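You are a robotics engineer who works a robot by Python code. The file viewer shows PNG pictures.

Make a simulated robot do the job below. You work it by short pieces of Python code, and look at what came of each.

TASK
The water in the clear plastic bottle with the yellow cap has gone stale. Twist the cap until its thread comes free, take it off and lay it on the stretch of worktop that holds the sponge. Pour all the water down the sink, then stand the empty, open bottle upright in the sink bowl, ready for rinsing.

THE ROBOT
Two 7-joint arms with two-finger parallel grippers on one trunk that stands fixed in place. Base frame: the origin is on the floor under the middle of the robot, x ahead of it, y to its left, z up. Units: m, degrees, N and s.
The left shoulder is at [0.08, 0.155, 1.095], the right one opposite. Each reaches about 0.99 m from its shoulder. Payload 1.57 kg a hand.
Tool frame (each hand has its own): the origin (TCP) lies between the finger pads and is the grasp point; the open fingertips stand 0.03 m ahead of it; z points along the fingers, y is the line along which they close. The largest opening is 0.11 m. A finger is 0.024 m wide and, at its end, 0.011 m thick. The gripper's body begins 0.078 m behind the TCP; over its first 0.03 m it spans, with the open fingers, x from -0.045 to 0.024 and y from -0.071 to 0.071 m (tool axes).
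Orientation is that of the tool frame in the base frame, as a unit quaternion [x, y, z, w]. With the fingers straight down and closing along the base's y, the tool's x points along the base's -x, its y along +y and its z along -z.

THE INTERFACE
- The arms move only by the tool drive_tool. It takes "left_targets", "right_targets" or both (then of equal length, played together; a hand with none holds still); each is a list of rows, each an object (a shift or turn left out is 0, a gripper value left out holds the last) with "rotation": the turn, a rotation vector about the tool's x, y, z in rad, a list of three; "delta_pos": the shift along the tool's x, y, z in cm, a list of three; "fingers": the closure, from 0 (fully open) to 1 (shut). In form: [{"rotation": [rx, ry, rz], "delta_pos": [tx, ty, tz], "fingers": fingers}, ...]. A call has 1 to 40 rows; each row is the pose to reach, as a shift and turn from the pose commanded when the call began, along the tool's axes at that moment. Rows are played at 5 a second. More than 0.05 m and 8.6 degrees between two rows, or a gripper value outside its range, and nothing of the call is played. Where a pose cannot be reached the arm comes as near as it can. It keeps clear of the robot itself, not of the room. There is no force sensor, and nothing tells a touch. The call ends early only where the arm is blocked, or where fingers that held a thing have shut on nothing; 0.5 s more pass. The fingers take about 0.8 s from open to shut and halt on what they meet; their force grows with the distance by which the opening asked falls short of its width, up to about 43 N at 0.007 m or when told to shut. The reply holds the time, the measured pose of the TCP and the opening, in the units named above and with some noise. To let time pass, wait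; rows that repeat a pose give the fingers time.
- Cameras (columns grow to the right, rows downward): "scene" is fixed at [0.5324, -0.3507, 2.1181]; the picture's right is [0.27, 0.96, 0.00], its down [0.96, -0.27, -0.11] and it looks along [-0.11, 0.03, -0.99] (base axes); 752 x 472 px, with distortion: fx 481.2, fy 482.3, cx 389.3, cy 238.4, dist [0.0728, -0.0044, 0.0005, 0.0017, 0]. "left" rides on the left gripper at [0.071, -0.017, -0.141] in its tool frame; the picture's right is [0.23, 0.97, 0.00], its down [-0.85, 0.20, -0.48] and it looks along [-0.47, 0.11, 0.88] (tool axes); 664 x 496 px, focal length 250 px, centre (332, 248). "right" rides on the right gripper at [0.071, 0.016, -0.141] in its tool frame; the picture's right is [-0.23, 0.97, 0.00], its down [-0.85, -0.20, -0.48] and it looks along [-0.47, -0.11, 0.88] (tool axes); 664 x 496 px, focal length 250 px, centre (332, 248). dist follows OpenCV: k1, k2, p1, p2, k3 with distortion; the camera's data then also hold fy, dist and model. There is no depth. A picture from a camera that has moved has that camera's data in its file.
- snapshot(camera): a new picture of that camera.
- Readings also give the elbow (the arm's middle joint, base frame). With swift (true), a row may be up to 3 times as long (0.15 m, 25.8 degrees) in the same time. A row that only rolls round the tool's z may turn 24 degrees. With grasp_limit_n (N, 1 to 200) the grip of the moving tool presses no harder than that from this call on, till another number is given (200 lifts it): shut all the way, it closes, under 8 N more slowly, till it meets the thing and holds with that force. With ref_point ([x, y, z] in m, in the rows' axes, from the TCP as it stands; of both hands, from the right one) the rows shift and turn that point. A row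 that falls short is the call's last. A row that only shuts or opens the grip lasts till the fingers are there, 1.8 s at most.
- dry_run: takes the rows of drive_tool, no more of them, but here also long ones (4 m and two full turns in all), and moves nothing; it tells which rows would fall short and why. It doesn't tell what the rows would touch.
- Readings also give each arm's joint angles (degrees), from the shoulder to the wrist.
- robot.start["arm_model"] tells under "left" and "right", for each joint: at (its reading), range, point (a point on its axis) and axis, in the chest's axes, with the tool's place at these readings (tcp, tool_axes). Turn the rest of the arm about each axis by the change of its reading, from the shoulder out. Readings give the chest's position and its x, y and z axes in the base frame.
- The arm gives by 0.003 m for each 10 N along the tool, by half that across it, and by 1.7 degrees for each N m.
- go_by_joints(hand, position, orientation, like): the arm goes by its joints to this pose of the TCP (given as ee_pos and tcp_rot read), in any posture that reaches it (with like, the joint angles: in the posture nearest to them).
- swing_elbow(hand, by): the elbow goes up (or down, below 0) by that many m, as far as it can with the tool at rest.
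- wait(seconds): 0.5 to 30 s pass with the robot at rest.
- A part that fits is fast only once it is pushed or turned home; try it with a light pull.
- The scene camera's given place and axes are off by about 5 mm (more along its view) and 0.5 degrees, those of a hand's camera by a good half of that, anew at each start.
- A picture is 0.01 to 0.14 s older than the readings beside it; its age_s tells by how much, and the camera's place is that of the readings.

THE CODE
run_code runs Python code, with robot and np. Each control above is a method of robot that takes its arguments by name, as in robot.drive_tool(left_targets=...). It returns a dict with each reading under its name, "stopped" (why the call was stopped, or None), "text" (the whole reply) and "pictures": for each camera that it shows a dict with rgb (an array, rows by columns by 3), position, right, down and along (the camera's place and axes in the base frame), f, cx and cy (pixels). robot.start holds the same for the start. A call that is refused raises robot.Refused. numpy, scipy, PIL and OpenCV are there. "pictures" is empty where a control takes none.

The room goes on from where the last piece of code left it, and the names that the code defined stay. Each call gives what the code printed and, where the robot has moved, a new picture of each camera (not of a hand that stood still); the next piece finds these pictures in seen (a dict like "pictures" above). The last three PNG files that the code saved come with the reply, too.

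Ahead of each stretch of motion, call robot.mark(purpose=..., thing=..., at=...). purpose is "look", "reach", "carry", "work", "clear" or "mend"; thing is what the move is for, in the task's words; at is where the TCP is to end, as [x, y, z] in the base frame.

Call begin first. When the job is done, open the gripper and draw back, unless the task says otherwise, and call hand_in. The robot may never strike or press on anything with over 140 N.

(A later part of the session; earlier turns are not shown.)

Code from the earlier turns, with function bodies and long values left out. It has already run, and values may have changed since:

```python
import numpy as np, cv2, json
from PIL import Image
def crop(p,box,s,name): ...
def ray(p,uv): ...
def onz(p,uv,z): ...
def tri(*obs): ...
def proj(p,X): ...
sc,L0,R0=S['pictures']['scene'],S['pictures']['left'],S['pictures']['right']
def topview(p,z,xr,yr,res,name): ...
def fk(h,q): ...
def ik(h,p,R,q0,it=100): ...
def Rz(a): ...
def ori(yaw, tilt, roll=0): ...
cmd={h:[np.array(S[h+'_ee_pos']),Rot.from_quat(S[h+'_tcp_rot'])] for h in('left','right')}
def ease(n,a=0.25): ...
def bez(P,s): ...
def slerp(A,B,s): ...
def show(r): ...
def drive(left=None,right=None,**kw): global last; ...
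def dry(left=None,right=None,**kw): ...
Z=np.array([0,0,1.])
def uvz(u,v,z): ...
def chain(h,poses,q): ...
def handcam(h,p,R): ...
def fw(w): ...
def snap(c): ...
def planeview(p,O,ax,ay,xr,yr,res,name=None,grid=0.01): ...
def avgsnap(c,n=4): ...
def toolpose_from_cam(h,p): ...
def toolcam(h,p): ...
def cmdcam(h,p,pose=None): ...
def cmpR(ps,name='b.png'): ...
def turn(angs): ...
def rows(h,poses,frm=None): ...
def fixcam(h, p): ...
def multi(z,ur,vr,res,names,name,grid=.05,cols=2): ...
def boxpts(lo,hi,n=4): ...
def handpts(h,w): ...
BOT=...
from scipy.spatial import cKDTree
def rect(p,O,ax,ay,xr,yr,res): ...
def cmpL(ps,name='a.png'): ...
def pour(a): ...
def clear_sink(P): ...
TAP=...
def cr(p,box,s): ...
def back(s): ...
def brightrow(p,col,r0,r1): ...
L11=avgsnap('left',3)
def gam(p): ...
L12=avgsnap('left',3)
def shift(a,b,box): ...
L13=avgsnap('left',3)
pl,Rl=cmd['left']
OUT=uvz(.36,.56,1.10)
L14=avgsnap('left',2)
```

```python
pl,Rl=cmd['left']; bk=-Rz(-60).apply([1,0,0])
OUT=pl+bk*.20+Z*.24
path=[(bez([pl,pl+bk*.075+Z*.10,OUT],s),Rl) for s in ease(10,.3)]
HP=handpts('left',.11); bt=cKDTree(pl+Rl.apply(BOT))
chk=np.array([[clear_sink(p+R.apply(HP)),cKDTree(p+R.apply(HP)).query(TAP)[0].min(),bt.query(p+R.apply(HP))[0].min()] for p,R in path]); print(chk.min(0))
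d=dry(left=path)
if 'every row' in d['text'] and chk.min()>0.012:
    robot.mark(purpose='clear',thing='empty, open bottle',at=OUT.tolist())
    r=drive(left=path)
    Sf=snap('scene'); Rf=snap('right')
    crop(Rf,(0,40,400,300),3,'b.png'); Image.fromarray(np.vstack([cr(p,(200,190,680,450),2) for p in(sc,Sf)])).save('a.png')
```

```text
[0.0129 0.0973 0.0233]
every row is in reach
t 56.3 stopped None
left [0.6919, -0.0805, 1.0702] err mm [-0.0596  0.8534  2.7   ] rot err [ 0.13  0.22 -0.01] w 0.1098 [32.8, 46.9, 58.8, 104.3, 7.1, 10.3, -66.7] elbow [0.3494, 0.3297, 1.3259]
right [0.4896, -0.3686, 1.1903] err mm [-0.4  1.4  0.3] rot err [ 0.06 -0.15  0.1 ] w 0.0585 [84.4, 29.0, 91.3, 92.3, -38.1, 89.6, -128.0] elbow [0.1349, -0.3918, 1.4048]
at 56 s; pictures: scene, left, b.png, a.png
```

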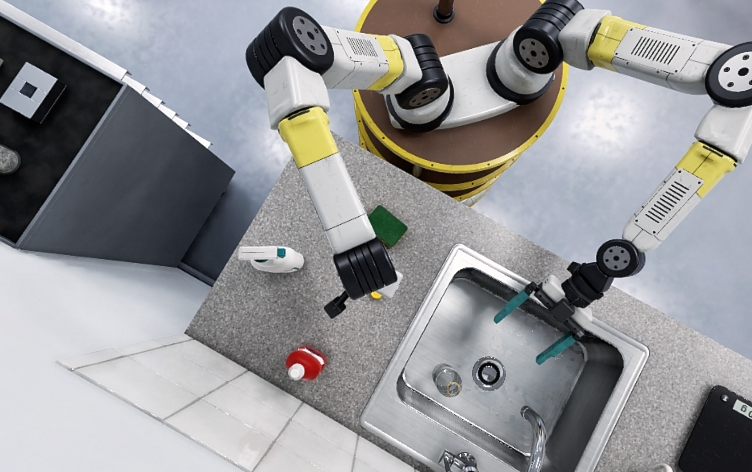

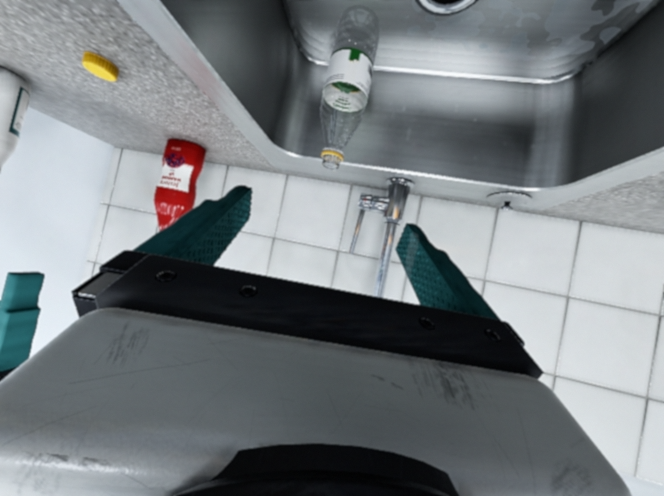

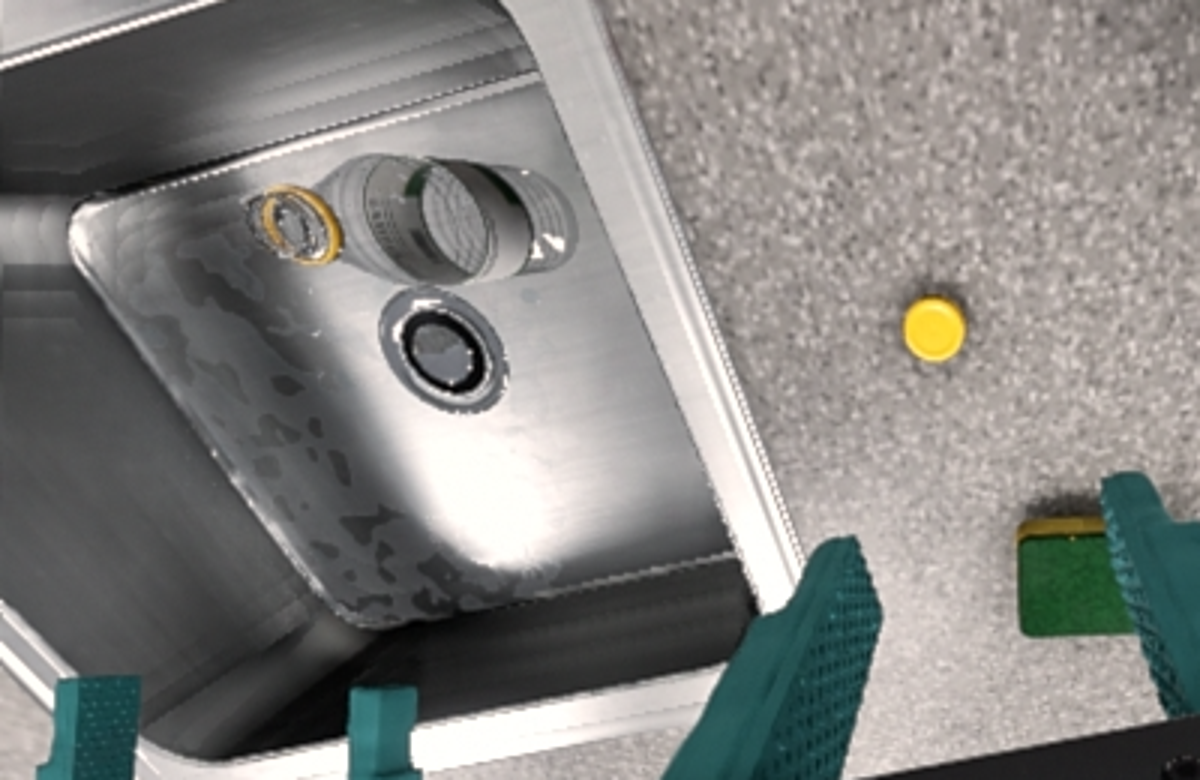

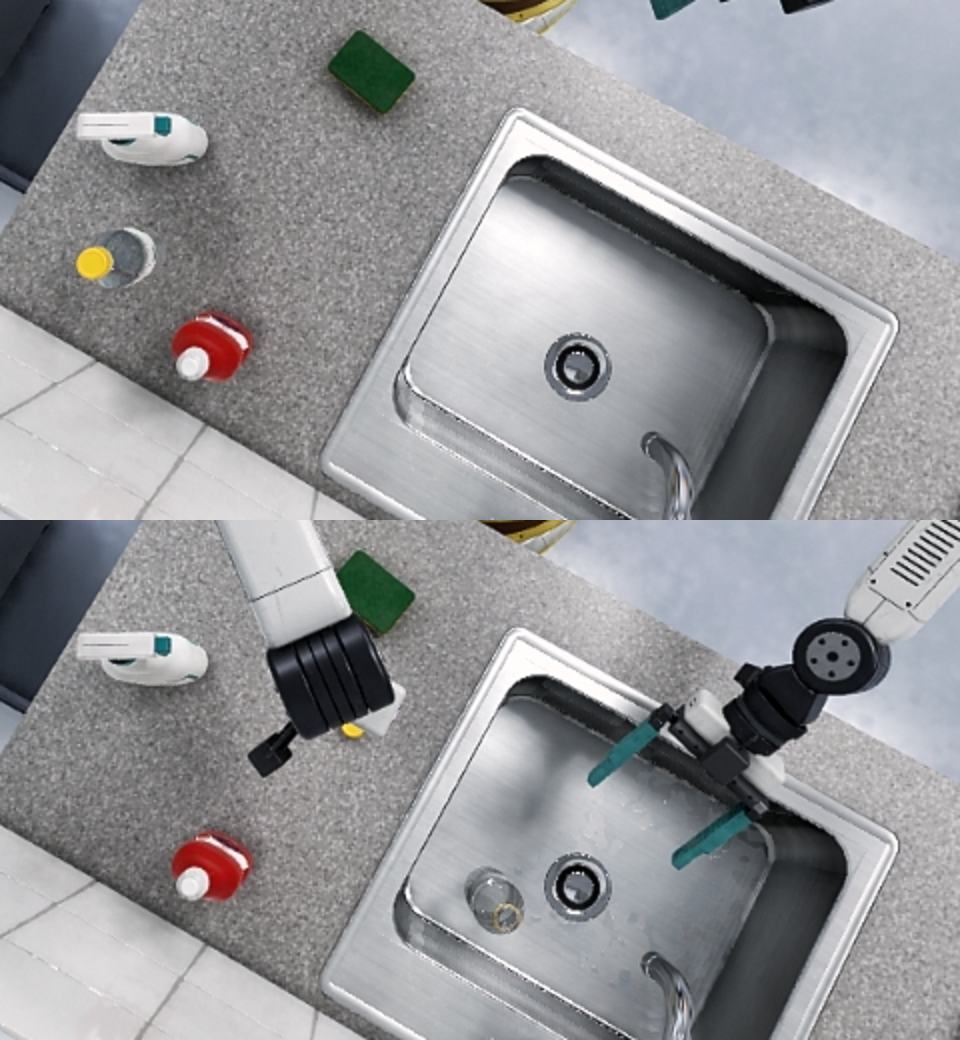

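Request:
hand_in()

```text
Handed in.
```

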